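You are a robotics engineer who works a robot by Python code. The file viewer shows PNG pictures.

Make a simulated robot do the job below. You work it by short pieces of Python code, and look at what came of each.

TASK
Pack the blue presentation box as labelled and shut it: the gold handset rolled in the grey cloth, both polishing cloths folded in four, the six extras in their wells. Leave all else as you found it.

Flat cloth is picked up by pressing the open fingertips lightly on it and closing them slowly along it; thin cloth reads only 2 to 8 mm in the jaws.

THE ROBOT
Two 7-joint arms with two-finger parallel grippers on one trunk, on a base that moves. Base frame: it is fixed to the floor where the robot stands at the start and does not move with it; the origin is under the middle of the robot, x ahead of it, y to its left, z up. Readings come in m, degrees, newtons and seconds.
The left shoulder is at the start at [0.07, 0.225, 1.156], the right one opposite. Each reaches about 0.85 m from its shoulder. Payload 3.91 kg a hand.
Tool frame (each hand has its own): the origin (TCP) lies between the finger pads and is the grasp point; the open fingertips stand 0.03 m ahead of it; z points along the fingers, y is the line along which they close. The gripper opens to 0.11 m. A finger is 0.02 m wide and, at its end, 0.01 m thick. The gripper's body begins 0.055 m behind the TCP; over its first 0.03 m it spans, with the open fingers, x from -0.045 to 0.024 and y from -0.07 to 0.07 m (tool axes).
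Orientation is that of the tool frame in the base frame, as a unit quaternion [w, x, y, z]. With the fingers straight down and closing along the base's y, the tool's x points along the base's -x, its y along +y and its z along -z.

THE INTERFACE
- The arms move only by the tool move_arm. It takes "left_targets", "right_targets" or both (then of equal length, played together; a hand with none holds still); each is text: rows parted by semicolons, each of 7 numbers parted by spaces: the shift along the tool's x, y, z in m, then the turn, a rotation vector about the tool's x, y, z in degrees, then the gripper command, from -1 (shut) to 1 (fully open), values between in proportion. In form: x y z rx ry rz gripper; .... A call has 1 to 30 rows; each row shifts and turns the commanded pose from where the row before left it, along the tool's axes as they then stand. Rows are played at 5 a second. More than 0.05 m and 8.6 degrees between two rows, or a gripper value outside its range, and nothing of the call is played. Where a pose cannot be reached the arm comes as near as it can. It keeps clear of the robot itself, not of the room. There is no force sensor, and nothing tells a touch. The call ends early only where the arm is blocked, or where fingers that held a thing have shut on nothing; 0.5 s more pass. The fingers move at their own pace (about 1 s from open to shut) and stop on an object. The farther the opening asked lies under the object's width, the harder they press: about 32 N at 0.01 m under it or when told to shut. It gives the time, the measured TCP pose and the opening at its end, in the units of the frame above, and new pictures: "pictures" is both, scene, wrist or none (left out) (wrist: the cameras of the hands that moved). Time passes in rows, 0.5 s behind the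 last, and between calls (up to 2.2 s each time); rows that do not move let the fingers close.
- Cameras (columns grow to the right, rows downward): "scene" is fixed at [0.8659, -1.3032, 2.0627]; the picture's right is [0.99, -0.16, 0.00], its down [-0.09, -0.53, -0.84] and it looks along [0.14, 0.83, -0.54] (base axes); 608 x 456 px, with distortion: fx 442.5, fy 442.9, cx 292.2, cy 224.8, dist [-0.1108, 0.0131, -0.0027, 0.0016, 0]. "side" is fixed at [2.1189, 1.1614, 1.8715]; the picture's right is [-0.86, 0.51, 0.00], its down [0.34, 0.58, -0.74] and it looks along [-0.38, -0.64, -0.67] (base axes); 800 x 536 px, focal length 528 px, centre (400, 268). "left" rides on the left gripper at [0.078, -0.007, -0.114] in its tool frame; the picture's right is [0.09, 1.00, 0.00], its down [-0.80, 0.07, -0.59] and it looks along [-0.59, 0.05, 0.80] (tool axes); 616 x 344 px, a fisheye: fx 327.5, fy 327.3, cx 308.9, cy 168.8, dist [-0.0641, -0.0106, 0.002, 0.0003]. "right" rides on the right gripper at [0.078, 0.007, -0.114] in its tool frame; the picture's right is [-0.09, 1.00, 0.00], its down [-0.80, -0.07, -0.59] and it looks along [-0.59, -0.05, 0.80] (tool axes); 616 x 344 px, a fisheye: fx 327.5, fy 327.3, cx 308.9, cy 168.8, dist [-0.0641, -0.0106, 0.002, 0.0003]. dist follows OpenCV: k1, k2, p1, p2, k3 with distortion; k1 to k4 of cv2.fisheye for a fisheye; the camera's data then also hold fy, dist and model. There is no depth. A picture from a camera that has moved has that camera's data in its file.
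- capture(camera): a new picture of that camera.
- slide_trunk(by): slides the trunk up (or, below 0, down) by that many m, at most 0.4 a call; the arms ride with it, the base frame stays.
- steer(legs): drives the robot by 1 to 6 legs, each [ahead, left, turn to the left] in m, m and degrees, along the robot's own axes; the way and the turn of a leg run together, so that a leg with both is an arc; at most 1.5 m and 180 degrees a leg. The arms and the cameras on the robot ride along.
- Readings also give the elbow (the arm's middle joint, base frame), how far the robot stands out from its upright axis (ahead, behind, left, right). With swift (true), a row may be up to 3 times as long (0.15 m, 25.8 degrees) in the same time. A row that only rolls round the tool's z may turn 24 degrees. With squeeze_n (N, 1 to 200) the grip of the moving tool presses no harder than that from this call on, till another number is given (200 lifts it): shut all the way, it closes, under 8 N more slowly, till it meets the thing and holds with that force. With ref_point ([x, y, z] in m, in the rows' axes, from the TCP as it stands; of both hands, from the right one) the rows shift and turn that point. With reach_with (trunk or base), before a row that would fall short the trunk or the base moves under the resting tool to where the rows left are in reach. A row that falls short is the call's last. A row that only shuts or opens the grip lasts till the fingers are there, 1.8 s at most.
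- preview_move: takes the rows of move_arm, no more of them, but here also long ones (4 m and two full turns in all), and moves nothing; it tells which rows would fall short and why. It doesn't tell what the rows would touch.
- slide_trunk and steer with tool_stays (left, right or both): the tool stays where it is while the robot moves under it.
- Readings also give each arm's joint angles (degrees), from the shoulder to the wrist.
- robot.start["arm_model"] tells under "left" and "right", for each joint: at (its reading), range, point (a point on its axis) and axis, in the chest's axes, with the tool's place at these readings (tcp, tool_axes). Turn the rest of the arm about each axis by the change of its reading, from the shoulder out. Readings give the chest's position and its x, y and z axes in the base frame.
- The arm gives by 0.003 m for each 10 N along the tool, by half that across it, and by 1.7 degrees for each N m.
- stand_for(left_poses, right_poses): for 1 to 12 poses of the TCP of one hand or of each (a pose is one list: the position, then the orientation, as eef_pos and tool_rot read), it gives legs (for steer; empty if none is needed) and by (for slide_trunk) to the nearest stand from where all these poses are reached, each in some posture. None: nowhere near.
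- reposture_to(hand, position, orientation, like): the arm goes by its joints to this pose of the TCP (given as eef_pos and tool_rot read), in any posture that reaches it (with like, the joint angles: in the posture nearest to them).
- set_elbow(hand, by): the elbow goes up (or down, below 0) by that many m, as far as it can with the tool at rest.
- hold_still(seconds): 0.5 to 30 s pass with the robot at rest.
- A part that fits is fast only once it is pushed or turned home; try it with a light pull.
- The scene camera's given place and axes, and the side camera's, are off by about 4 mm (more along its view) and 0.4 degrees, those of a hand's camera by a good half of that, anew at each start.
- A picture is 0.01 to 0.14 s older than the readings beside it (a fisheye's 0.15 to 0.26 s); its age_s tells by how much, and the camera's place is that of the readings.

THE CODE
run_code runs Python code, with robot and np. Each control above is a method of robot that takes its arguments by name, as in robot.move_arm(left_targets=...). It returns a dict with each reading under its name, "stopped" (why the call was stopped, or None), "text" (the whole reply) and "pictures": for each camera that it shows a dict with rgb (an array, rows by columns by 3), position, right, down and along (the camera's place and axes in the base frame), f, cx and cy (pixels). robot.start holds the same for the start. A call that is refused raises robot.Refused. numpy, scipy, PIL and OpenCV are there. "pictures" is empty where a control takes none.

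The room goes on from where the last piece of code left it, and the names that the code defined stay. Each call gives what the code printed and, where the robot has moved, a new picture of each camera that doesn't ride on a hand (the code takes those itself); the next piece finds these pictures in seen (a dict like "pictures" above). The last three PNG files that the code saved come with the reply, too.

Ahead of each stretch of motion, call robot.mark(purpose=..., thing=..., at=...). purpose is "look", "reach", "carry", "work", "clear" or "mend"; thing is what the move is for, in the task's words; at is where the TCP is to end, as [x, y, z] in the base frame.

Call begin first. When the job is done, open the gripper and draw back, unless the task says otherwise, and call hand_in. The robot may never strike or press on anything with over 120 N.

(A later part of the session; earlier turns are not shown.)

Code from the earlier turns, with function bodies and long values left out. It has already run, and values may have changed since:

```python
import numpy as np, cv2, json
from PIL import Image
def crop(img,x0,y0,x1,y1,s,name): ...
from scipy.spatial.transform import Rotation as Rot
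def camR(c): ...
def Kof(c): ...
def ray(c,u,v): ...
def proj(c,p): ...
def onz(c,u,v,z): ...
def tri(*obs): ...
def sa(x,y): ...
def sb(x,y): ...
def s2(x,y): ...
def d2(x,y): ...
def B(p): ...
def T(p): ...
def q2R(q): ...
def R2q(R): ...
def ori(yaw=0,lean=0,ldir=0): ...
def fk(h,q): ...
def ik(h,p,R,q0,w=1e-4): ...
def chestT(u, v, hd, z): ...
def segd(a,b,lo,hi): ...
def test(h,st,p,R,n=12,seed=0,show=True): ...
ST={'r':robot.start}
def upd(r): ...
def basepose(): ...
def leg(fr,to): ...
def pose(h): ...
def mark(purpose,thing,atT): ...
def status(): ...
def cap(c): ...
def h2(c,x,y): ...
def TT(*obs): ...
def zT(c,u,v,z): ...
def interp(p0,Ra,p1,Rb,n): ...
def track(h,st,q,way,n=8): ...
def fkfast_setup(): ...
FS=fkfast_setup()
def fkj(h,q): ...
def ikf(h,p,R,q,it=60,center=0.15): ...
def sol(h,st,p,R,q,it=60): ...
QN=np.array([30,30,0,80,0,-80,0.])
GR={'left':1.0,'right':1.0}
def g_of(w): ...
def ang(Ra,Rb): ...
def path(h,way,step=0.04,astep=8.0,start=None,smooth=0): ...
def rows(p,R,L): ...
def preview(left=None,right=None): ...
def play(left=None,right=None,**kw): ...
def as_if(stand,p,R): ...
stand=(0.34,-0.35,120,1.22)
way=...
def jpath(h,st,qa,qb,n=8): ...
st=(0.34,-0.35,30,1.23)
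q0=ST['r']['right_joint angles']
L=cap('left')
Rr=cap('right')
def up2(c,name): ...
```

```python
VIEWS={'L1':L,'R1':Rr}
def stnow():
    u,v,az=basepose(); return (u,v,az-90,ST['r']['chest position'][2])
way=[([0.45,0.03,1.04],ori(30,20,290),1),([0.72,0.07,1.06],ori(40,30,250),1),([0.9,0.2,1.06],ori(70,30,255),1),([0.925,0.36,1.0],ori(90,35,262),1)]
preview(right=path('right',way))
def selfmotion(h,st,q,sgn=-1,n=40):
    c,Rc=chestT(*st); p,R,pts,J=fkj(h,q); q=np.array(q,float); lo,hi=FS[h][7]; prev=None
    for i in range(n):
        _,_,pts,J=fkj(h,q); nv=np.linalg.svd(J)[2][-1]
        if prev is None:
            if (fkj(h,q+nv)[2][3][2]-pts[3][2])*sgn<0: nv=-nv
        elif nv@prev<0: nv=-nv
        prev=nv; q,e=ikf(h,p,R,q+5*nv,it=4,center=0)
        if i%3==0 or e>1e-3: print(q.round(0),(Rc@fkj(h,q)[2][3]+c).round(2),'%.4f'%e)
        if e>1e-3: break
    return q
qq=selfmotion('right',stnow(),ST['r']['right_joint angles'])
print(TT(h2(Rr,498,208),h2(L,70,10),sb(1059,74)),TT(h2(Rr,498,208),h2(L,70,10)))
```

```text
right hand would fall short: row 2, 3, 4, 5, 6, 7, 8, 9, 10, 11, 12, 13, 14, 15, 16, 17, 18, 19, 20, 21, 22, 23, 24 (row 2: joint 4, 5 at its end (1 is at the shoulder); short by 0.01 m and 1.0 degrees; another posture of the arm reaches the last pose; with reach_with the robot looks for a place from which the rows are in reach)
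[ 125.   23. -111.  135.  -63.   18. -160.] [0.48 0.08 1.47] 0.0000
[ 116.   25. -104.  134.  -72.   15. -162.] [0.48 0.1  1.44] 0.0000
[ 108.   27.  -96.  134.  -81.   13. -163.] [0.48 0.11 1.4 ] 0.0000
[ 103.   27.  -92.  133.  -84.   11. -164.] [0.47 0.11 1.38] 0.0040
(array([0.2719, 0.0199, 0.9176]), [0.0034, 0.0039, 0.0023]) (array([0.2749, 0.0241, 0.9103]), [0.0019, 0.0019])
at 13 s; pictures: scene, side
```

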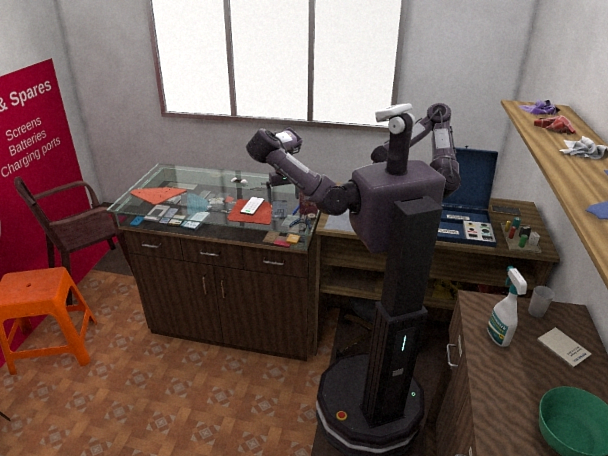

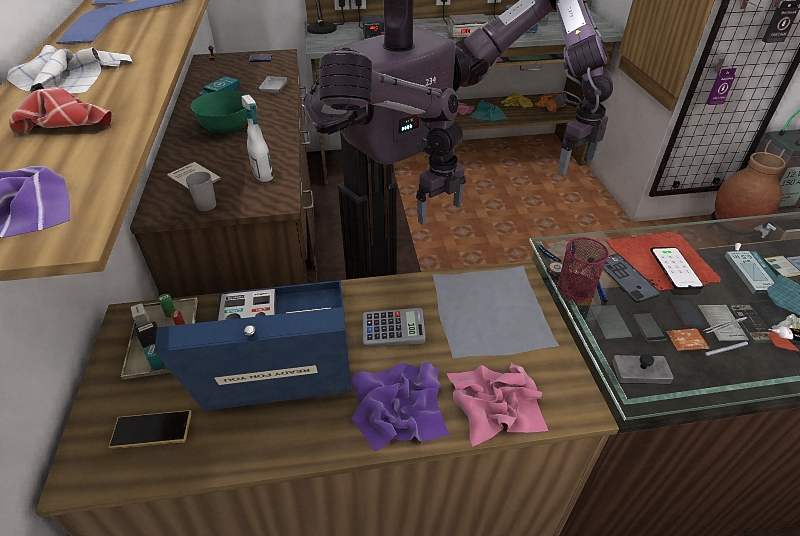

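```python
tail=[([0.9,0.2,1.06],ori(70,30,255),1),([0.925,0.36,1.0],ori(90,35,262),1)]
cands={
'A':[([0.30,0.13,1.01],ori(20),1),([0.5,0.2,1.0],ori(20),1),([0.72,0.16,1.02],ori(40,10,250),1)],
'B':[([0.33,0.2,1.0],ori(20,25,290),1),([0.55,0.24,1.0],ori(20,25,270),1),([0.74,0.2,1.02],ori(40,25,250),1)],
'C':[([0.30,0.13,1.01],ori(0),1),([0.5,0.2,1.0],ori(-20),1),([0.72,0.16,1.02],ori(-20,10,250),1)],
}
for k,w in cands.items():
    print(k); preview(right=path('right',w)); preview(right=path('right',w+tail))
def trackf(h,st,q,L,center=0.15,every=3):
    c,Rc=chestT(*st); q=np.array(q,float)
    for i,(p,R,g) in enumerate(L):
        q,e=ikf(h,Rc.T@(p-c),Rc.T@R,q,it=14,center=center)
        if i%every==0 or i==len(L)-1: print(i,p.round(2),'%.3f'%e,q.round(0),(Rc@fkj(h,q)[2][3]+c).round(2))
    return q
trackf('right',stnow(),ST['r']['right_joint angles'],path('right',cands['A']+tail))
```

```text
A
right hand would fall short: row 4, 5, 6, 7, 8, 9, 10, 11, 12, 13, 14, 15, 16, 17, 18 (row 4: joint 3, 7 at its end (1 is at the shoulder); short by 0.017 m and 1.0 degrees; another posture of the arm reaches the last pose; with reach_with the robot looks for a place from which the rows are in reach)
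right hand would fall short: row 4, 5, 6, 7, 8, 9, 10, 11, 12, 13, 14, 15, 16, 17, 18, 19, 20, 21, 22, 23, 24, 25, 26, 27, 28 (row 4: joint 3, 7 at its end (1 is at the shoulder); short by 0.017 m and 1.0 degrees; another posture of the arm reaches the last pose; with reach_with the robot looks for a place from which the rows are in reach)
B
right hand would fall short: row 5, 6, 7, 8, 9, 10, 11, 12, 13, 14, 15, 16, 17, 18, 19 (row 5: joint 3, 7 at its end (1 is at the shoulder); short by 0.036 m and 3.0 degrees; another posture of the arm reaches the last pose; with reach_with the robot looks for a place from which the rows are in reach)
right hand would fall short: row 5, 6, 7, 8, 9, 10, 11, 12, 13, 14, 15, 16, 17, 18, 19, 20, 21, 22, 23, 24, 25, 26, 27, 28, 29 (row 5: joint 3, 7 at its end (1 is at the shoulder); short by 0.036 m and 3.0 degrees; another posture of the arm reaches the last pose; with reach_with the robot looks for a place from which the rows are in reach)
C
right hand would fall short: row 8, 9, 10, 11, 12, 13, 14, 15, 16, 17, 18 (row 8: joint 3, 7 at its end (1 is at the shoulder); short by 0.013 m and 1.0 degrees; another posture of the arm reaches the last pose; with reach_with the robot looks for a place from which the rows are in reach)
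right hand would fall short: row 7, 8, 9, 10, 11, 12, 13, 14, 15, 16, 17, 18, 19, 20, 21, 22, 23, 24, 25, 26, 27, 28, 29, 30 (row 7: joint 3, 7 at its end (1 is at the shoulder); short by 0.013 m and 1.0 degrees; another posture of the arm reaches the last pose; with reach_with the robot looks for a place from which the rows are in reach)
0 [ 0.25 -0.03  1.08] 0.000 [ 126.   26. -119.  132.  -60.   16. -167.] [0.49 0.08 1.47]
3 [0.28 0.07 1.04] 0.022 [ 131.   27. -142.  123.  -46.   16. -172.] [0.51 0.07 1.48]
6 [0.33 0.14 1.01] 0.088 [ 132.   33. -147.  116.  -41.   17. -172.] [0.54 0.07 1.48]
9 [0.43 0.18 1.  ] 0.165 [ 136.   57. -147.  113.  -55.   15. -172.] [0.65 0.06 1.43]
12 [0.54 0.19 1.  ] 0.244 [ 139.   83. -147.  108.  -76.    3. -172.] [0.74 0.01 1.34]
15 [0.65 0.17 1.01] 0.340 [ 107.  106. -110.  110.  -84.  -10. -172.] [ 0.79 -0.08  1.29]
18 [0.76 0.17 1.03] 0.392 [  31.  126.  -70.  114.  -40.    4. -172.] [ 0.76 -0.12  1.46]
21 [0.86 0.19 1.05] 0.296 [ -66.  140.  -89.   82.   84.  -13. -172.] [0.59 0.1  1.4 ]
24 [0.91 0.26 1.04] 0.312 [ -66.  123.  -89.   46.   84.  -23. -172.] [0.67 0.07 1.37]
27 [0.92 0.36 1.  ] 0.470 [ -41.   68. -110.    2.   62.   -2. -172.] [ 0.79 -0.12  1.22]
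at 13 s; pictures: scene, side
```

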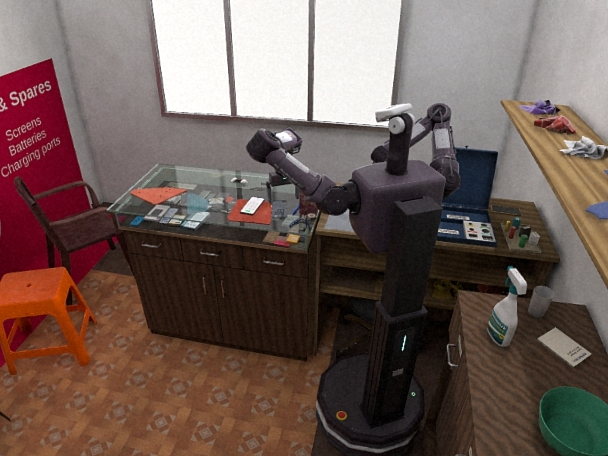

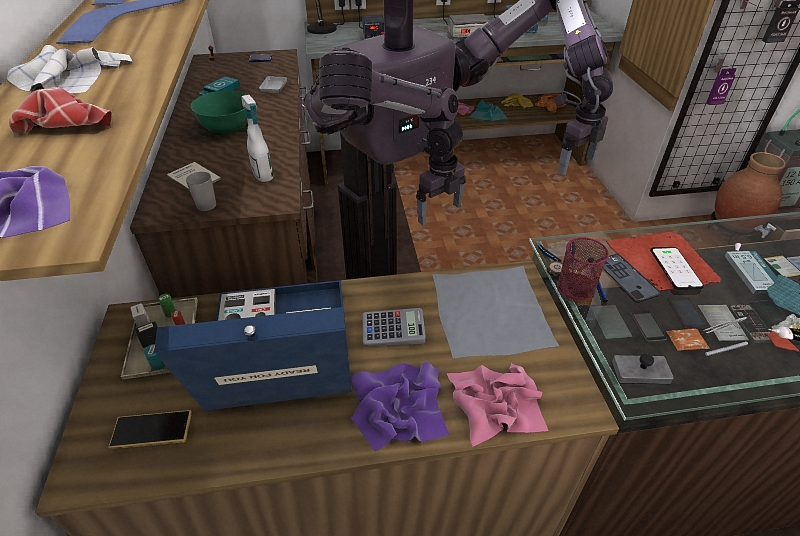

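```python
def spinpath(pts,yaws,leans,n,g=1,ldir=255):
    pts=np.array(pts,float); s=np.r_[0,np.cumsum(np.linalg.norm(np.diff(pts,axis=0),axis=1)+0.001*np.abs(np.diff(yaws)))]; s/=s[-1]
    t=np.linspace(0,1,n+1)[1:]
    return [(np.array([np.interp(x,s,pts[:,k]) for k in range(3)]),ori(np.interp(x,s,yaws),np.interp(x,s,leans),ldir),g) for x in t]
p0=pose('right')[0]
Lp=spinpath([p0,[0.33,0.12,1.02],[0.52,0.19,1.01],[0.72,0.17,1.02],[0.9,0.2,1.05]],[30,-70,-150,-220,-270],[0,0,0,10,25],30)
preview(right=Lp)
trackf('right',stnow(),ST['r']['right_joint angles'],Lp)
q,e,pts=sol('right',stnow(),[0.35,0.13,1.01],ori(-110),[125,30,-130,120,-50,15,-40]); print(q,e)
qq=selfmotion('right',stnow(),q,n=70)
```

```text
every row is in reach
0 [ 0.25 -0.04  1.08] 0.000 [ 125.   26. -117.  133.  -62.   17. -154.] [0.49 0.08 1.47]
3 [0.29 0.03 1.06] 0.000 [ 118.   38. -119.  129.  -68.   10. -136.] [0.54 0.1  1.42]
6 [0.32 0.09 1.03] 0.000 [ 111.   48. -119.  121.  -72.    5. -117.] [0.59 0.1  1.38]
9 [0.37 0.13 1.02] 0.000 [ 106.   60. -117.  117.  -75.    2.  -98.] [0.64 0.09 1.35]
12 [0.44 0.16 1.01] 0.000 [ 103.   74. -112.  115.  -80.   -1.  -82.] [0.7  0.05 1.33]
15 [0.52 0.19 1.01] 0.000 [  96.   84. -104.  109.  -82.   -2.  -67.] [0.74 0.01 1.32]
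18 [0.6  0.18 1.01] 0.000 [ 82.  98. -90. 112. -80.  -5. -50.] [ 0.78 -0.05  1.32]
21 [0.68 0.17 1.02] 0.000 [ 64. 111. -80. 112. -69.  -2. -33.] [ 0.79 -0.1   1.36]
24 [0.76 0.18 1.03] 0.000 [ 57. 121. -80. 107. -56.   2. -18.] [ 0.79 -0.14  1.39]
27 [0.84 0.19 1.04] 0.000 [ 57. 125. -85.  98. -46.   6.  -5.] [ 0.79 -0.16  1.4 ]
29 [0.9  0.2  1.05] 0.000 [ 60. 125. -89.  89. -41.  10.   4.] [ 0.8  -0.17  1.39]
[ 102.9375   56.2994 -114.1345  115.4333  -75.0747    0.9283  -72.2704] 9.614813431917819e-17
[ 100.   57. -111.  115.  -77.   -0.  -73.] [0.63 0.1  1.34] 0.0000
[  91.   58. -100.  114.  -82.   -3.  -74.] [0.63 0.1  1.32] 0.0000
[ 86.  58. -93. 114. -84.  -4. -75.] [0.63 0.09 1.3 ] 0.0044
at 13 s; pictures: scene, side
```

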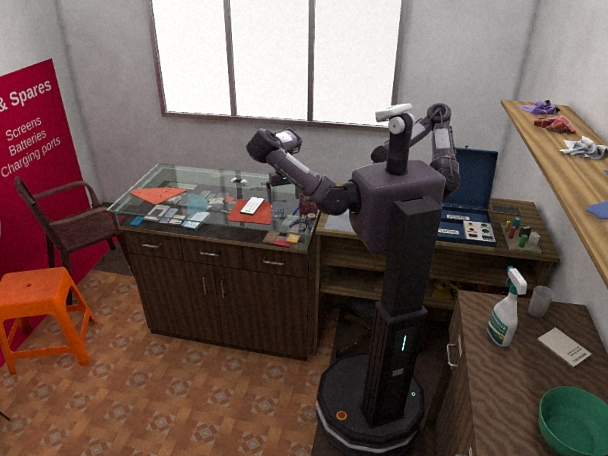

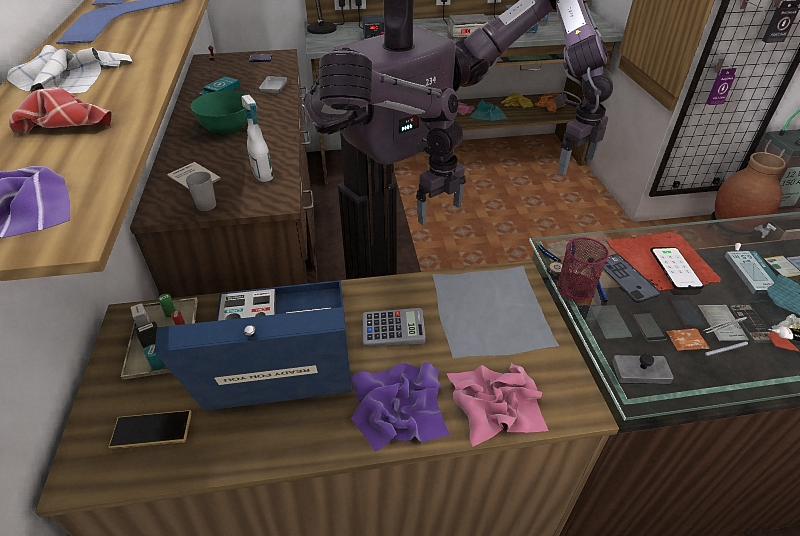

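```python
def trackq(h,st,q,L,center=0.0,every=3,show=True,it=10):
    c,Rc=chestT(*st); q=np.array(q,float); out=[]
    for i,(p,R,g) in enumerate(L):
        q,e=ikf(h,Rc.T@(p-c),Rc.T@R,q,it=it,center=center); pts=fkj(h,q)[2]@Rc.T+c; out.append((q,e,pts))
        sh=min(segd(pts[a],pts[b],np.array([.787,-2,1.425]),np.array([1.2,.5,1.45])) for a,b in((1,3),(3,4)))
        lid=min(segd(pts[a],pts[b],np.array([.515,.335,.9]),np.array([.818,.43,1.23])) for a,b in((3,4),(4,5),(5,6)))
        if show and(i%every==0 or i==len(L)-1): print(i,p.round(2),'%.3f'%e,q.round(0),pts[3].round(2),'shelf %.2f lid %.2f'%(sh,lid))
    return out
for h,qa in(('right',[146.5,29.2,-100.5,128.8,-70.4,48.9,-166.2]),('left',[-13.4,146.5,30.2,99.2,-83.9,54.3,125.3])):
    for cen in(0,0.01,0.03):
        p,R,_,_=fkj(h,qa); q=np.array(qa)
        for k in range(1,17): q,e=ikf(h,p-[0,0,0.01*k],R,q,it=10,center=cen)
        print(h,cen,q.round(1))
    print('   real',ST['r'][h+'_joint angles'])
Lfull=Lp+path('right',[([0.925,0.36,1.0],ori(90,35,262),1)],start=Lp[-1])
o=trackq('right',stnow(),ST['r']['right_joint angles'],Lfull,center=0.01)
```

```text
right 0 [ 127.6   22.3 -113.8  135.3  -60.    18.6 -159.3]
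right 0.01 [ 127.8   22.2 -113.9  135.3  -59.7   18.7 -159.2]
right 0.03 [ 128.    22.1 -114.1  135.3  -59.5   18.8 -159.2]
   real [127.7, 22.2, -113.9, 135.3, -59.8, 18.7, -159.3]
left 0 [-26.3 133.6  29.1 114.4 -67.7  32.2 142.1]
left 0.01 [-25.8 134.1  28.3 114.5 -66.8  32.6 142.4]
left 0.03 [-25.4 134.7  27.5 114.6 -66.   32.9 142.7]
   real [-26.3, 133.6, 29.0, 114.3, -67.7, 32.2, 142.0]
0 [ 0.25 -0.04  1.08] 0.000 [ 126.   26. -117.  133.  -61.   17. -154.] [0.49 0.08 1.47] shelf 0.29 lid 0.35
3 [0.29 0.03 1.06] 0.000 [ 123.   36. -125.  129.  -63.   12. -134.] [0.54 0.09 1.44] shelf 0.25 lid 0.32
6 [0.32 0.09 1.03] 0.000 [ 119.   44. -129.  122.  -64.    8. -115.] [0.58 0.1  1.41] shelf 0.21 lid 0.28
9 [0.37 0.13 1.02] 0.000 [ 118.   55. -132.  118.  -67.    6.  -96.] [0.63 0.09 1.39] shelf 0.16 lid 0.25
12 [0.44 0.16 1.01] 0.000 [ 121.   70. -134.  116.  -73.    3.  -80.] [0.69 0.05 1.36] shelf 0.11 lid 0.19
15 [0.52 0.19 1.01] 0.000 [ 124.   82. -134.  110.  -78.    0.  -66.] [0.74 0.02 1.33] shelf 0.11 lid 0.15
18 [0.6  0.18 1.01] 0.017 [ 122.  100. -125.  111.  -84.   -9.  -52.] [ 0.78 -0.05  1.28] shelf 0.14 lid 0.16
21 [0.68 0.17 1.02] 0.004 [ 107.  112. -108.  109.  -84.  -12.  -38.] [ 0.8  -0.11  1.28] shelf 0.14 lid 0.18
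24 [0.76 0.18 1.03] 0.000 [ 107.  122. -103.  103.  -82.  -14.  -29.] [ 0.8  -0.16  1.27] shelf 0.14 lid 0.19
27 [0.84 0.19 1.04] 0.000 [109. 126. -99.  92. -76. -15. -23.] [ 0.8  -0.18  1.26] shelf 0.14 lid 0.19
30 [0.9  0.23 1.04] 0.000 [ 113.  122. -102.   77.  -67.  -12.  -20.] [ 0.8  -0.16  1.25] shelf 0.15 lid 0.18
33 [0.92 0.33 1.01] 0.000 [ 122.  106. -124.   54.  -50.    2.  -20.] [ 0.78 -0.07  1.27] shelf 0.15 lid 0.12
34 [0.92 0.36 1.  ] 0.000 [ 126.   97. -143.   45.  -39.   13.  -11.] [ 0.77 -0.04  1.29] shelf 0.14 lid 0.11
at 13 s; pictures: none, as the robot has not moved
```

```python
p0=pose('right')[0]
L1=spinpath([p0,[0.33,0.12,1.03],[0.50,0.19,1.02],[0.62,0.19,1.03]],[30,-50,-120,-160],[0,0,0,8],24,ldir=265)
L2=path('right',[([0.78,0.15,1.06],ori(-180,22,265),0.6)],start=L1[-1])
L3=path('right',[([0.90,0.22,1.06],ori(-180,30,268),0.2),([0.925,0.33,1.03],ori(-180,36,270),0)],start=L2[-1])
L4=path('right',[([0.925,0.405,0.98],ori(-180,40,270),-0.2),([0.925,0.412,0.945],None,None),([0.925,0.35,0.947],ori(-180,25,270),None),([0.925,0.34,0.99],ori(-225,12,240),1),([0.925,0.32,0.97],ori(-270,8,180),1),([0.925,0.32,0.946],None,1),([0.925,0.30,1.04],None,1),([0.7,0.17,1.05],ori(-270),1)],start=L3[-1])
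for dz in (0,-0.05):
    s=stnow(); o=trackq('right',(s[0],s[1],s[2],s[3]+dz),ST['r']['right_joint angles'],L1+L2+L3+L4,center=0.004,every=4)
preview(right=L1);preview(right=L1+L2+L3);preview(right=L1+L2+L3+L4)
```

```text
0 [ 0.25 -0.04  1.08] 0.000 [ 127.   25. -117.  133.  -60.   17. -157.] [0.49 0.08 1.47] shelf 0.29 lid 0.36
4 [0.29 0.03 1.06] 0.000 [ 124.   37. -126.  129.  -63.   13. -142.] [0.54 0.09 1.45] shelf 0.24 lid 0.32
8 [0.32 0.11 1.03] 0.000 [ 121.   46. -131.  120.  -64.   10. -127.] [0.58 0.09 1.42] shelf 0.20 lid 0.28
12 [0.39 0.15 1.03] 0.000 [ 123.   59. -135.  118.  -68.    7. -111.] [0.65 0.07 1.39] shelf 0.14 lid 0.23
16 [0.47 0.18 1.02] 0.000 [ 127.   74. -138.  113.  -75.    4.  -96.] [0.71 0.04 1.36] shelf 0.10 lid 0.16
20 [0.55 0.19 1.02] 0.008 [ 132.   93. -136.  112.  -84.   -6.  -83.] [ 0.76 -0.02  1.3 ] shelf 0.12 lid 0.15
24 [0.65 0.18 1.04] 0.009 [ 110.  112. -107.  113.  -84.  -12.  -75.] [ 0.8  -0.11  1.28] shelf 0.15 lid 0.18
28 [0.78 0.15 1.06] 0.000 [109. 135. -96. 111. -80. -14. -87.] [ 0.79 -0.23  1.25] shelf 0.12 lid 0.24
32 [0.9  0.22 1.06] 0.000 [ 111.  126.  -97.   79.  -68.   -6. -110.] [ 0.8  -0.18  1.26] shelf 0.14 lid 0.20
36 [0.92 0.36 1.01] 0.000 [ 124.   99. -135.   45.  -42.   17. -105.] [ 0.78 -0.05  1.28] shelf 0.14 lid 0.12
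40 [0.92 0.38 0.95] 0.451 [  53.   43.  -84.    2.  -84.   58. -156.] [0.58 0.08 1.18] shelf 0.30 lid 0.01
44 [0.92 0.34 0.97] 1.283 [ 170.   21.   43.    2.  -84.   14. -172.] [ 0.6  -0.09  1.59] shelf 0.22 lid 0.55
48 [0.92 0.34 0.99] 0.313 [ 80.  56. 147.   2. -58.  64. -33.] [0.65 0.08 1.27] shelf 0.17 lid 0.02
52 [0.92 0.32 0.97] 0.119 [104.  66. 147.  34.  -2.  56.  44.] [0.69 0.06 1.33] shelf 0.13 lid 0.11
56 [0.92 0.31 1.01] 0.000 [107.  64. 141.  34.  31.  55.  80.] [0.68 0.06 1.33] shelf 0.13 lid 0.09
60 [0.83 0.24 1.04] 0.000 [125.  38. 114.  77.  43.  35.  84.] [0.58 0.09 1.44] shelf 0.10 lid 0.09
64 [0.7  0.17 1.05] 0.000 [129.  17. 114. 110.  45.  24.  82.] [0.48 0.07 1.49] shelf 0.15 lid 0.16
0 [ 0.25 -0.04  1.08] 0.000 [ 133.   28. -112.  134.  -63.   27. -157.] [0.51 0.06 1.45] shelf 0.28 lid 0.35
4 [0.29 0.03 1.06] 0.000 [ 130.   39. -121.  130.  -67.   21. -142.] [0.56 0.08 1.42] shelf 0.23 lid 0.32
8 [0.32 0.11 1.03] 0.000 [ 127.   47. -128.  122.  -70.   16. -127.] [0.6  0.08 1.39] shelf 0.19 lid 0.28
12 [0.39 0.15 1.03] 0.000 [ 130.   61. -133.  120.  -75.   13. -111.] [0.66 0.06 1.36] shelf 0.14 lid 0.23
16 [0.47 0.18 1.02] 0.000 [ 134.   75. -136.  115.  -83.    8.  -96.] [0.72 0.03 1.32] shelf 0.13 lid 0.16
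20 [0.55 0.19 1.02] 0.070 [ 143.   93. -135.  113.  -84.   -2.  -81.] [ 0.76 -0.02  1.25] shelf 0.17 lid 0.14
24 [0.65 0.18 1.04] 0.019 [ 90. 111. -83. 115. -84.  -4. -72.] [ 0.8  -0.11  1.27] shelf 0.15 lid 0.17
28 [0.78 0.15 1.06] 0.000 [ 92. 134. -82. 113. -78.  -3. -81.] [ 0.8  -0.23  1.26] shelf 0.12 lid 0.24
32 [0.9  0.22 1.06] 0.000 [  91.  125.  -85.   82.  -66.    4. -102.] [ 0.81 -0.18  1.26] shelf 0.14 lid 0.20
36 [0.92 0.36 1.01] 0.000 [  94.  100. -103.   48.  -47.   17. -104.] [ 0.78 -0.06  1.26] shelf 0.17 lid 0.12
40 [0.92 0.38 0.95] 0.000 [  89.   84. -133.   33.  -22.   35.  -77.] [0.74 0.01 1.25] shelf 0.18 lid 0.11
44 [0.92 0.34 0.97] 0.000 [ 100.   79. -135.   27.  -52.   31.  -74.] [0.72 0.03 1.26] shelf 0.17 lid 0.08
48 [0.92 0.34 0.99] 0.002 [  86.   67. -147.    9.  -54.   53.  -39.] [0.68 0.07 1.24] shelf 0.20 lid 0.04
52 [0.92 0.32 0.97] 0.047 [  71.   62. -147.    2.  -46.   69.    2.] [0.66 0.07 1.2 ] shelf 0.24 lid 0.03
56 [0.92 0.31 1.01] 0.085 [  80.   62. -147.    2.  -60.   72.   -4.] [0.66 0.08 1.22] shelf 0.21 lid 0.02
60 [0.83 0.24 1.04] 1.051 [  95.  -23.  -60.    2.  -84.   10. -172.] [ 0.26 -0.01  1.3 ] shelf 0.32 lid 0.44
64 [0.7  0.17 1.05] 0.541 [  61.   83.  -25.   60.   13.  115. -149.] [0.74 0.01 1.26] shelf 0.05 lid 0.17
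every row is in reach
every row is in reach
right hand would fall short: row 25, 27, 28, 29, 30 (row 25: joint 3, 4 at its end (1 is at the shoulder); short by 0.002 m and 4.0 degrees; another posture of the arm reaches the last pose; with reach_with the robot looks for a place from which the rows are in reach)
at 13 s; pictures: scene, side
```

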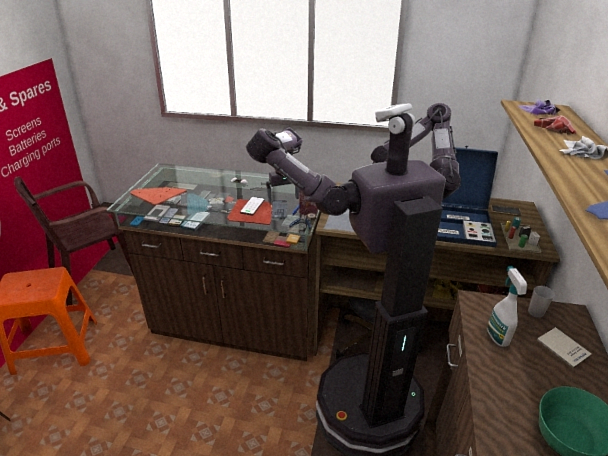

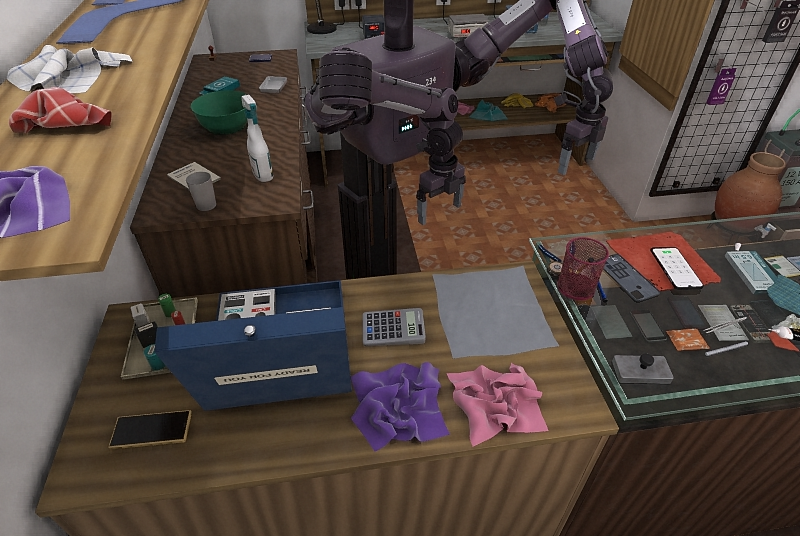

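```python
def trunksim(h,st,q,z1,n=12):
    p,R,_,_=fkj(h,q); q=np.array(q,float); c,Rc=chestT(*st)
    for k in range(1,n+1):
        dz=(z1-st[3])*k/n; q,e=ikf(h,p-[0,0,dz],R,q,it=10,center=0.004)
        if k%4==0: print('  trunk %.2f'%(st[3]+dz),'%.3f'%e,q.round(0),(Rc@fkj(h,q)[2][3]+c+[0,0,dz]).round(2))
    return q
s=stnow()
o=trackq('right',s,ST['r']['right_joint angles'],L1+L2,center=0.004,show=False)
for z1 in (1.15,1.08):
    q=trunksim('right',s,o[-1][0],z1)
    o2=trackq('right',(*s[:3],z1),q,L3+L4,center=0.004,every=3)
```

```text
trunk 1.26 0.001 [100. 133. -83. 112. -84.  -6. -82.] [ 0.8  -0.22  1.23]
  trunk 1.20 0.000 [ 85. 132. -69. 112. -84.   3. -79.] [ 0.8  -0.22  1.23]
  trunk 1.15 0.000 [ 72. 134. -56. 110. -84.  13. -77.] [ 0.8  -0.22  1.22]
0 [0.81 0.17 1.06] 0.000 [ 71. 133. -58. 103. -81.  12. -82.] [ 0.8  -0.22  1.22] shelf 0.13 lid 0.22
3 [0.9  0.22 1.06] 0.000 [ 67. 125. -60.  79. -73.  15. -98.] [ 0.8  -0.18  1.22] shelf 0.14 lid 0.20
6 [0.92 0.33 1.03] 0.000 [  56.  106.  -52.   51.  -65.   16. -106.] [ 0.78 -0.07  1.2 ] shelf 0.18 lid 0.14
9 [0.92 0.4  0.98] 0.000 [  80.   79.  -22.    7.  -64.  -25. -153.] [0.73 0.03 1.16] shelf 0.27 lid 0.11
12 [0.92 0.35 0.95] 0.000 [  76.   80.  -16.    6.  -72.  -40. -151.] [0.73 0.02 1.16] shelf 0.27 lid 0.11
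15 [0.92 0.34 0.97] 0.000 [  83.   79.  -15.    8.  -71.  -57. -130.] [0.73 0.03 1.16] shelf 0.25 lid 0.10
18 [0.92 0.34 0.99] 0.000 [  94.   76.  -11.    4.  -59.  -77. -120.] [0.72 0.03 1.17] shelf 0.24 lid 0.09
21 [0.92 0.33 0.98] 0.000 [ 93.  75. -13.   4. -59. -80. -97.] [0.71 0.04 1.17] shelf 0.25 lid 0.08
24 [0.92 0.32 0.97] 0.002 [ 93.  74. -12.   2. -52. -85. -81.] [0.71 0.04 1.17] shelf 0.25 lid 0.08
27 [0.92 0.31 1.01] 0.000 [ 96.  75.  -9.   6. -62. -94. -74.] [0.72 0.03 1.18] shelf 0.23 lid 0.09
30 [0.86 0.26 1.04] 0.185 [ 149.   74.  -19.    2.  -84. -115.  -26.] [ 0.74 -0.01  1.23] shelf 0.13 lid 0.16
33 [0.76 0.21 1.05] 0.423 [ 170.   68.  -17.    2.  -84. -115.   24.] [ 0.74 -0.04  1.27] shelf 0.06 lid 0.25
35 [0.7  0.17 1.05] 0.479 [ 170.   77.    5.    2.  -84. -115.   32.] [ 0.76 -0.04  1.22] shelf 0.15 lid 0.25
  trunk 1.24 0.001 [ 94. 132. -77. 112. -84.  -2. -80.] [ 0.8  -0.22  1.23]
  trunk 1.16 0.000 [ 74. 133. -57. 110. -84.  11. -77.] [ 0.8  -0.22  1.22]
  trunk 1.08 0.000 [ 57. 138. -42. 104. -84.  24. -77.] [ 0.77 -0.22  1.21]
0 [0.81 0.17 1.06] 0.000 [ 56. 137. -44.  98. -81.  24. -82.] [ 0.78 -0.21  1.21] shelf 0.13 lid 0.22
3 [0.9  0.22 1.06] 0.000 [ 49. 129. -48.  74. -73.  27. -96.] [ 0.78 -0.17  1.21] shelf 0.14 lid 0.20
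6 [0.92 0.33 1.03] 0.000 [ 26. 114. -34.  48. -62.  30. -99.] [ 0.77 -0.07  1.19] shelf 0.19 lid 0.14
9 [0.92 0.4  0.98] 0.000 [ -9. 107. -16.  35. -42.  38. -88.] [ 0.74 -0.01  1.16] shelf 0.26 lid 0.11
12 [0.92 0.35 0.95] 0.000 [-13. 110. -23.  37. -52.  45. -90.] [ 0.73 -0.    1.17] shelf 0.26 lid 0.10
15 [0.92 0.34 0.97] 0.000 [-29. 116. -18.  31. -56.  52. -67.] [0.7  0.02 1.18] shelf 0.24 lid 0.07
18 [0.92 0.34 0.99] 0.000 [-49. 120. -24.  18. -50.  74. -38.] [0.68 0.06 1.16] shelf 0.24 lid 0.04
21 [0.92 0.33 0.98] 0.000 [-55. 120. -25.  16. -51.  77. -17.] [0.67 0.07 1.15] shelf 0.25 lid 0.03
24 [0.92 0.32 0.97] 0.000 [-61. 120. -28.  14. -47.  84.   9.] [0.67 0.07 1.13] shelf 0.27 lid 0.03
27 [0.92 0.31 1.01] 0.000 [-56. 122. -36.  13. -52.  89.   4.] [0.67 0.07 1.15] shelf 0.24 lid 0.03
30 [0.86 0.26 1.04] 0.030 [-29. 129. -26.  35. -84.  61. -24.] [0.66 0.03 1.23] shelf 0.16 lid 0.06
33 [0.76 0.21 1.05] 0.000 [  8. 137. -29.  80. -84.  46.   6.] [ 0.7  -0.08  1.29] shelf 0.16 lid 0.13
35 [0.7  0.17 1.05] 0.000 [ 19. 140. -27.  97. -84.  46.  19.] [ 0.71 -0.13  1.3 ] shelf 0.15 lid 0.16
at 13 s; pictures: none, as the robot has not moved
```

```python
def lidd(a,b):
    t=np.linspace(0,1,25)[:,None]; p=a+(b-a)*t
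    e1=np.array([0,0.078,0.279]); Ln=np.linalg.norm(e1); e1/=Ln; e2=np.array([0,e1[2],-e1[1]])
    q=p-[0.515,0.32,0.945]; loc=np.c_[q[:,0],q@e1,q@e2]
    return np.linalg.norm(np.maximum(0,np.maximum(-loc,loc-[0.305,Ln,0.047])),axis=1).min()
def trackq(h,st,q,L,center=0.003,every=3,show=True,it=10):
    c,Rc=chestT(*st); q=np.array(q,float); out=[]
    for i,(p,R,g) in enumerate(L):
        q,e=ikf(h,Rc.T@(p-c),Rc.T@R,q,it=it,center=center); pts=fkj(h,q)[2]@Rc.T+c; out.append((q,e,pts))
        if show and(i%every==0 or i==len(L)-1):
            sh=min(segd(pts[a],pts[b],np.array([.787,-2,1.425]),np.array([1.2,.5,1.45])) for a,b in((1,3),(3,4)))
            lid=min(lidd(pts[a],pts[b]) for a,b in((3,4),(4,5),(5,6)))
            print(i,p.round(2),'%.3f'%e,q.round(0),pts[3].round(2),'shelf %.2f lid %.2f'%(sh,lid))
    return out
L4=path('right',[([0.925,0.405,0.98],ori(-180,42,268),-0.2),([0.925,0.410,0.945],None,None),([0.925,0.345,0.947],ori(-180,34,268),None),([0.935,0.33,0.99],ori(-225,24,228),1),([0.935,0.315,0.975],ori(-270,20,188),1),([0.938,0.315,0.946],None,1),([0.935,0.30,1.03],None,1),([0.7,0.17,1.05],ori(-270,10,200),1)],start=L3[-1])
for z1 in (1.315,1.26,1.21):
    q=trunksim('right',s,o[-1][0],z1,4)
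    o2=trackq('right',(*s[:3],z1),q,L3+L4,every=3)
preview(right=L1+L2+L3+L4)
```

```text
trunk 1.31 0.000 [109. 135. -96. 111. -80. -13. -87.] [ 0.8  -0.23  1.25]
0 [0.81 0.17 1.06] 0.000 [109. 134. -96. 104. -77. -12. -93.] [ 0.8  -0.22  1.25] shelf 0.12 lid 0.26
3 [0.9  0.22 1.06] 0.000 [ 110.  126.  -97.   79.  -68.   -5. -110.] [ 0.8  -0.18  1.26] shelf 0.14 lid 0.24
6 [0.92 0.33 1.03] 0.000 [ 119.  106. -119.   51.  -51.    9. -112.] [ 0.79 -0.08  1.28] shelf 0.15 lid 0.16
9 [0.92 0.4  0.98] 0.000 [  75.   80. -144.   30.   13.   29.  -47.] [0.73 0.02 1.28] shelf 0.15 lid 0.11
12 [0.92 0.34 0.95] 0.723 [ -53.   51. -135.    2.   62.   -3.   87.] [ 0.78 -0.21  1.21] shelf 0.20 lid 0.58
15 [0.93 0.34 0.97] 1.339 [ -66.  -23. -147.    2.   84.    7.  172.] [ 0.52 -0.46  1.22] shelf 0.30 lid 0.83
18 [0.94 0.33 0.99] 1.366 [ -66.  -23. -147.    2.   84.    8.  172.] [ 0.52 -0.46  1.22] shelf 0.30 lid 0.83
21 [0.94 0.32 0.98] 1.388 [ -66.  -23. -147.    2.   84.    8.  172.] [ 0.52 -0.46  1.22] shelf 0.30 lid 0.83
24 [0.94 0.32 0.98] 1.351 [ -66.  -23. -147.    2.   84.    7.  172.] [ 0.52 -0.46  1.22] shelf 0.30 lid 0.83
27 [0.94 0.3  1.  ] 1.343 [ -66.  -23. -147.    2.   84.    7.  172.] [ 0.52 -0.46  1.22] shelf 0.30 lid 0.83
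30 [0.87 0.26 1.04] 1.278 [ -66.  -23. -147.    2.   84.    7.  172.] [ 0.52 -0.46  1.22] shelf 0.30 lid 0.83
33 [0.77 0.21 1.04] 1.191 [ -66.  -23. -147.    2.   84.    7.  172.] [ 0.52 -0.46  1.22] shelf 0.30 lid 0.83
35 [0.7  0.17 1.05] 1.136 [ -66.  -23. -147.    2.   84.    7.  172.] [ 0.52 -0.46  1.22] shelf 0.30 lid 0.83
  trunk 1.26 0.001 [100. 133. -83. 112. -84.  -6. -82.] [ 0.8  -0.22  1.23]
0 [0.81 0.17 1.06] 0.000 [100. 131. -84. 105. -81.  -6. -88.] [ 0.8  -0.22  1.23] shelf 0.12 lid 0.26
3 [0.9  0.22 1.06] 0.000 [  99.  124.  -85.   80.  -72.   -1. -105.] [ 0.81 -0.18  1.24] shelf 0.14 lid 0.24
6 [0.92 0.33 1.03] 0.000 [ 102.  105.  -99.   53.  -57.    9. -110.] [ 0.79 -0.08  1.24] shelf 0.18 lid 0.16
9 [0.92 0.4  0.98] 0.000 [  99.   89. -130.   38.  -23.   27.  -86.] [ 0.75 -0.01  1.25] shelf 0.18 lid 0.11
12 [0.92 0.34 0.95] 0.000 [ 110.   98. -130.   47.  -40.   18. -100.] [ 0.78 -0.05  1.24] shelf 0.19 lid 0.13
15 [0.93 0.34 0.97] 0.000 [ 113.   98. -122.   49.  -52.    1.  -84.] [ 0.77 -0.04  1.24] shelf 0.19 lid 0.12
18 [0.94 0.33 0.99] 0.000 [ 114.   91. -121.   42.  -63.   -5.  -63.] [ 0.76 -0.01  1.26] shelf 0.17 lid 0.11
21 [0.94 0.32 0.98] 0.000 [ 108.   84. -125.   37.  -66.   -1.  -38.] [0.74 0.01 1.26] shelf 0.17 lid 0.10
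24 [0.94 0.32 0.98] 0.000 [  91.   70. -127.   17.  -69.   16.  -16.] [0.69 0.06 1.25] shelf 0.19 lid 0.08
27 [0.94 0.3  1.  ] 0.000 [ 103.   77. -123.   25.  -75.    1.  -20.] [0.71 0.04 1.27] shelf 0.16 lid 0.10
30 [0.87 0.26 1.04] 0.063 [ 127.   96. -112.   58.  -84.  -27.   -8.] [ 0.77 -0.03  1.25] shelf 0.13 lid 0.10
33 [0.77 0.21 1.04] 0.069 [ 74. 106. -70.  93. -84.  -9.  18.] [ 0.79 -0.08  1.28] shelf 0.13 lid 0.16
35 [0.7  0.17 1.05] 0.007 [ 48. 114. -53. 111. -84.   4.  33.] [ 0.79 -0.1   1.34] shelf 0.09 lid 0.21
  trunk 1.21 0.001 [ 87. 132. -70. 112. -84.   3. -79.] [ 0.8  -0.22  1.23]
0 [0.81 0.17 1.06] 0.000 [ 86. 131. -72. 105. -81.   3. -85.] [ 0.8  -0.22  1.23] shelf 0.12 lid 0.26
3 [0.9  0.22 1.06] 0.000 [  84.  124.  -74.   81.  -72.    6. -101.] [ 0.81 -0.18  1.23] shelf 0.14 lid 0.24
6 [0.92 0.33 1.03] 0.000 [  82.  105.  -78.   53.  -61.   11. -108.] [ 0.79 -0.08  1.22] shelf 0.18 lid 0.16
9 [0.92 0.4  0.98] 0.000 [  81.   91.  -92.   37.  -41.   21. -102.] [ 0.76 -0.02  1.21] shelf 0.22 lid 0.11
12 [0.92 0.34 0.95] 0.000 [ 79.  99. -95.  50. -45.  18. -99.] [ 0.78 -0.05  1.21] shelf 0.21 lid 0.13
15 [0.93 0.34 0.97] 0.000 [ 82.  98. -87.  51. -58.   2. -83.] [ 0.78 -0.05  1.21] shelf 0.21 lid 0.12
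18 [0.94 0.33 0.99] 0.000 [ 86.  91. -79.  40. -71. -13. -69.] [ 0.76 -0.02  1.21] shelf 0.19 lid 0.11
21 [0.94 0.32 0.98] 0.000 [ 86.  85. -79.  33. -76. -20. -49.] [0.74 0.01 1.21] shelf 0.20 lid 0.10
24 [0.94 0.32 0.98] 0.000 [ 92.  71. -76.   5. -76. -29. -42.] [0.69 0.06 1.22] shelf 0.20 lid 0.09
27 [0.94 0.3  1.  ] 0.000 [ 95.  78. -75.  16. -82. -34. -37.] [0.72 0.04 1.22] shelf 0.18 lid 0.10
30 [0.87 0.26 1.04] 0.109 [ 95.  93. -72.  55. -84. -30.  -8.] [ 0.76 -0.02  1.22] shelf 0.12 lid 0.09
33 [0.77 0.21 1.04] 0.024 [ 37. 114. -41.  95. -84.   6.  19.] [ 0.78 -0.09  1.31] shelf 0.12 lid 0.17
35 [0.7  0.17 1.05] 0.000 [ 36. 121. -39. 111. -84.  14.  33.] [ 0.77 -0.11  1.34] shelf 0.09 lid 0.22
every row is in reach
at 13 s; pictures: scene, side
```

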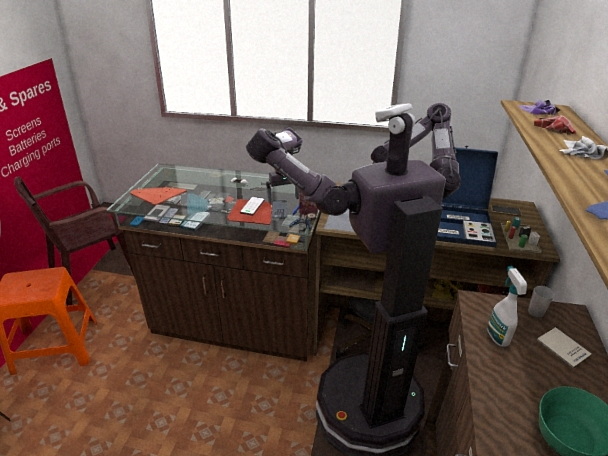

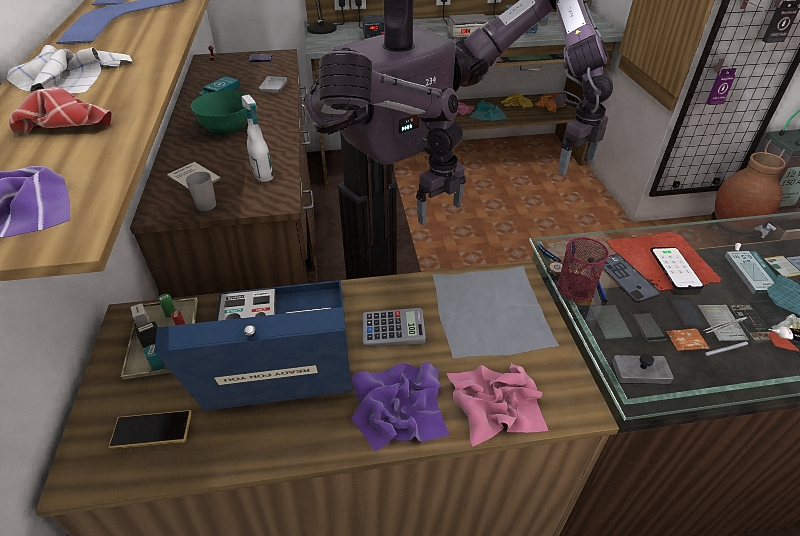

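```python
mark('reach','gold handset',[0.925,0.41,0.945])
L1=spinpath([pose('right')[0],[0.33,0.12,1.03],[0.50,0.19,1.02],[0.62,0.19,1.03]],[30,-50,-120,-160],[0,0,0,8],24,ldir=265)
r=play(right=L1); print(r['chest position'])
VIEWS['R2']=cap('right'); up2(VIEWS['R2'],'a.png')
L2=path('right',[([0.78,0.15,1.06],ori(-180,22,265),0.6)]); preview(right=L2)
o=trackq('right',stnow(),ST['r']['right_joint angles'],L2,every=1)
```

```text
right at [0.6213 0.1892 1.0311] err [ 0.0013 -0.0008  0.0011] 0.2deg w 0.11 q [ 88 106 -93 114 -80  -7 -72] elb [ 0.79 -0.08  1.32]
[1.4501, -0.0406, 1.3157]
every row is in reach
0 [0.65 0.18 1.04] 0.000 [ 89. 111. -93. 114. -78.  -7. -73.] [ 0.8  -0.11  1.32] shelf 0.11 lid 0.22
1 [0.68 0.17 1.04] 0.000 [ 89. 118. -93. 115. -75.  -8. -76.] [ 0.81 -0.15  1.32] shelf 0.11 lid 0.23
2 [0.72 0.17 1.05] 0.000 [ 90. 124. -92. 115. -73.  -8. -78.] [ 0.81 -0.18  1.32] shelf 0.11 lid 0.25
3 [0.75 0.16 1.05] 0.000 [ 90. 129. -92. 114. -70.  -7. -81.] [ 0.81 -0.21  1.31] shelf 0.11 lid 0.26
4 [0.78 0.15 1.06] 0.000 [ 91. 134. -92. 113. -68.  -6. -83.] [ 0.8  -0.23  1.31] shelf 0.11 lid 0.28
at 19 s; pictures: scene, side, a.png
```

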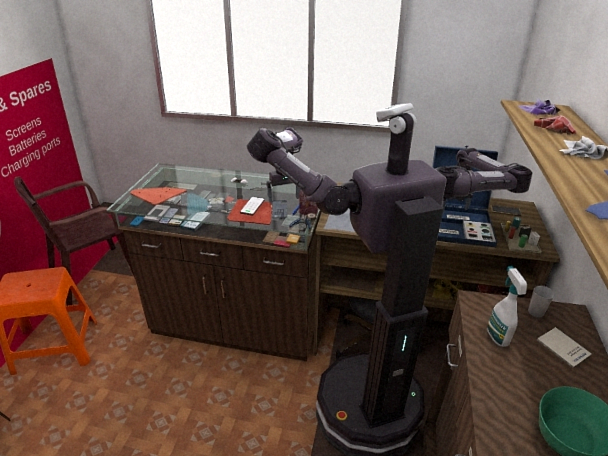

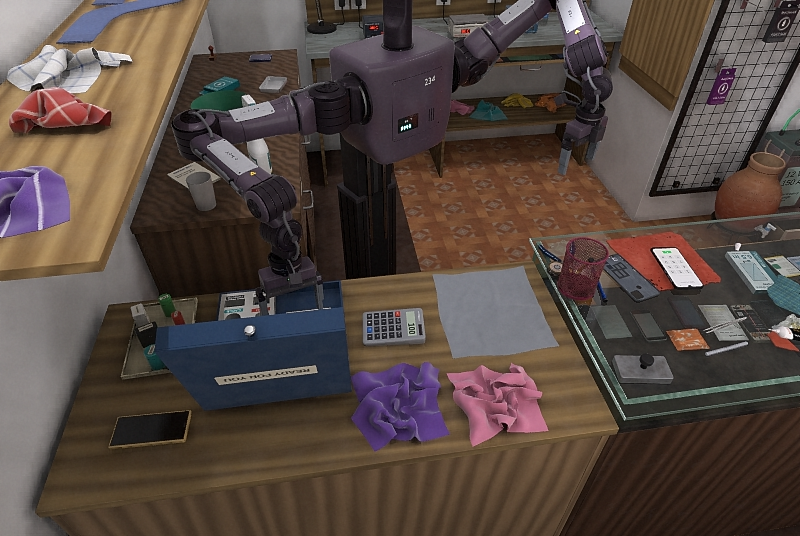

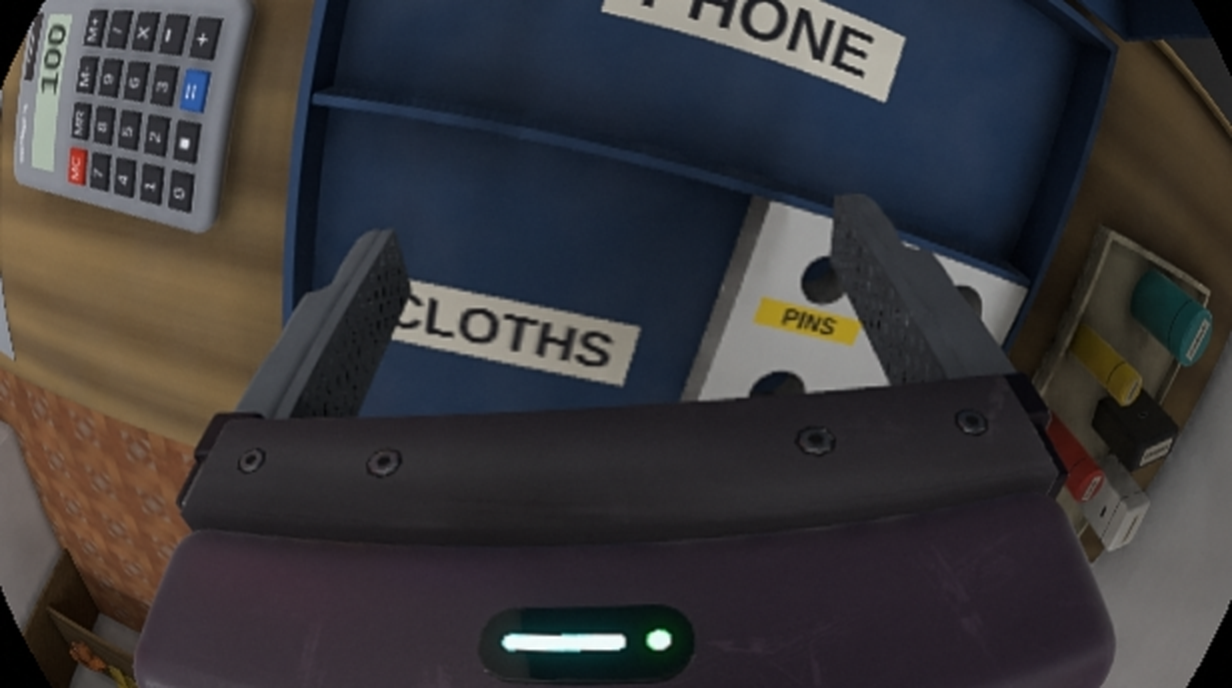

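```python
L2=path('right',[([0.77,0.12,1.06],ori(-180,18,265),1.0)])
r=play(right=L2); print(r['chest position'])
VIEWS['R3']=cap('right'); up2(VIEWS['R3'],'a.png')
```

```text
right at [0.7705 0.1189 1.0596] err [ 0.0005 -0.0011 -0.0004] 0.2deg w 0.11 q [ 79 139 -89 119 -63  -1 -79] elb [ 0.79 -0.25  1.36]
[1.4503, -0.0431, 1.3153]
at 21 s; pictures: scene, side, a.png
```

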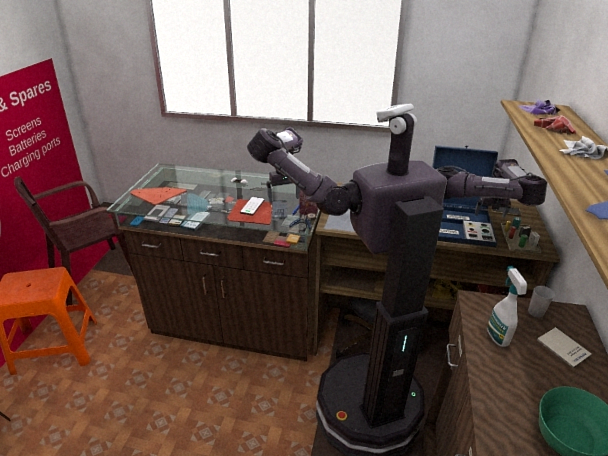

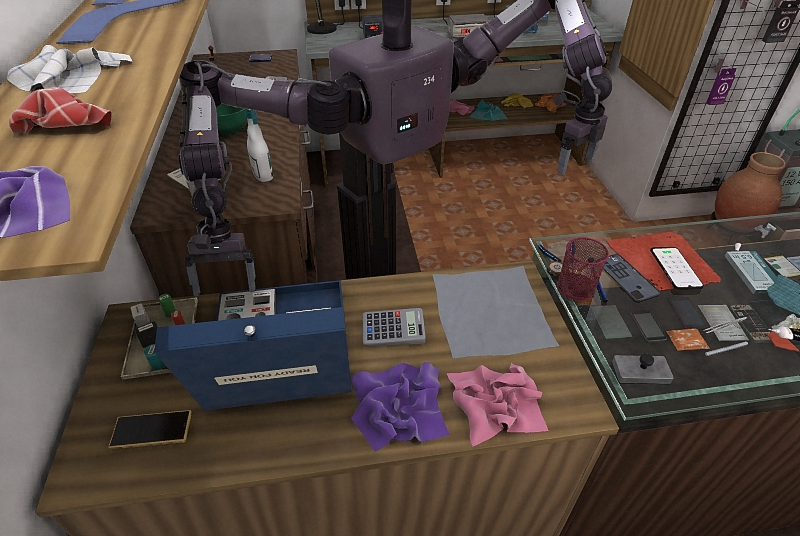

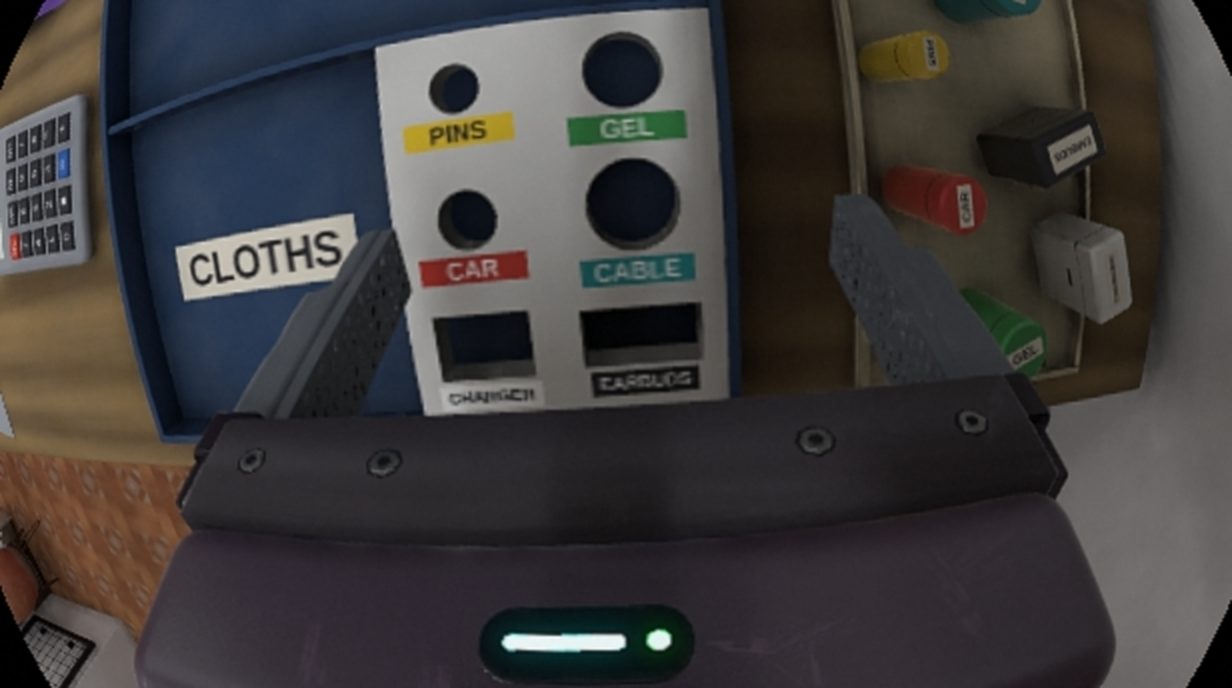

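```python
s=stnow(); qr=ST['r']['right_joint angles']
for cen in (0.0,0.004,0.02,0.05,0.15):
    o=trackq('right',s,[88,106,-93,114,-80,-7,-72],path('right',[([0.77,0.12,1.06],ori(-180,18,265),1.0)],start=L1[-1]),center=cen,show=False,it=14); print(cen,o[-1][0].round(0),o[-1][2][3].round(3))
q=trunksim('right',s,qr,1.195)
print(ST['r']['right_elbow'],T(ST['r']['right_elbow']))
print('shelf under edge',[zT(*d2(*xy),1.425) for xy in[(205,543),(300,330)]])
crop(seen['side']['rgb'],120,20,340,300,4,'a.png');crop(seen['scene']['rgb'],440,80,608,260,6,'b.png')
```

```text
0.0 [ 91. 137. -91. 117. -73.  -5. -81.] [ 0.799 -0.245  1.31 ]
0.004 [ 90. 137. -91. 117. -72.  -5. -81.] [ 0.799 -0.245  1.315]
0.02 [ 85. 137. -90. 117. -68.  -3. -80.] [ 0.799 -0.244  1.333]
0.05 [ 78. 137. -88. 118. -63.  -1. -78.] [ 0.797 -0.241  1.358]
0.15 [ 66. 137. -86. 119. -54.   3. -74.] [ 0.789 -0.232  1.401]
  trunk 1.28 0.000 [ 78. 140. -81. 119. -69.   4. -77.] [ 0.79 -0.26  1.32]
  trunk 1.24 0.000 [ 76. 140. -72. 119. -74.   8. -76.] [ 0.79 -0.26  1.29]
  trunk 1.20 0.000 [ 73. 140. -64. 118. -79.  13. -76.] [ 0.79 -0.25  1.27]
[1.902, -0.121, 1.356] [ 0.7924 -0.2456  1.356 ]
shelf under edge [array([0.8033, 0.487 , 1.425 ]), array([0.7963, 0.2319, 1.425 ])]
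at 21 s; pictures: a.png, b.png
```

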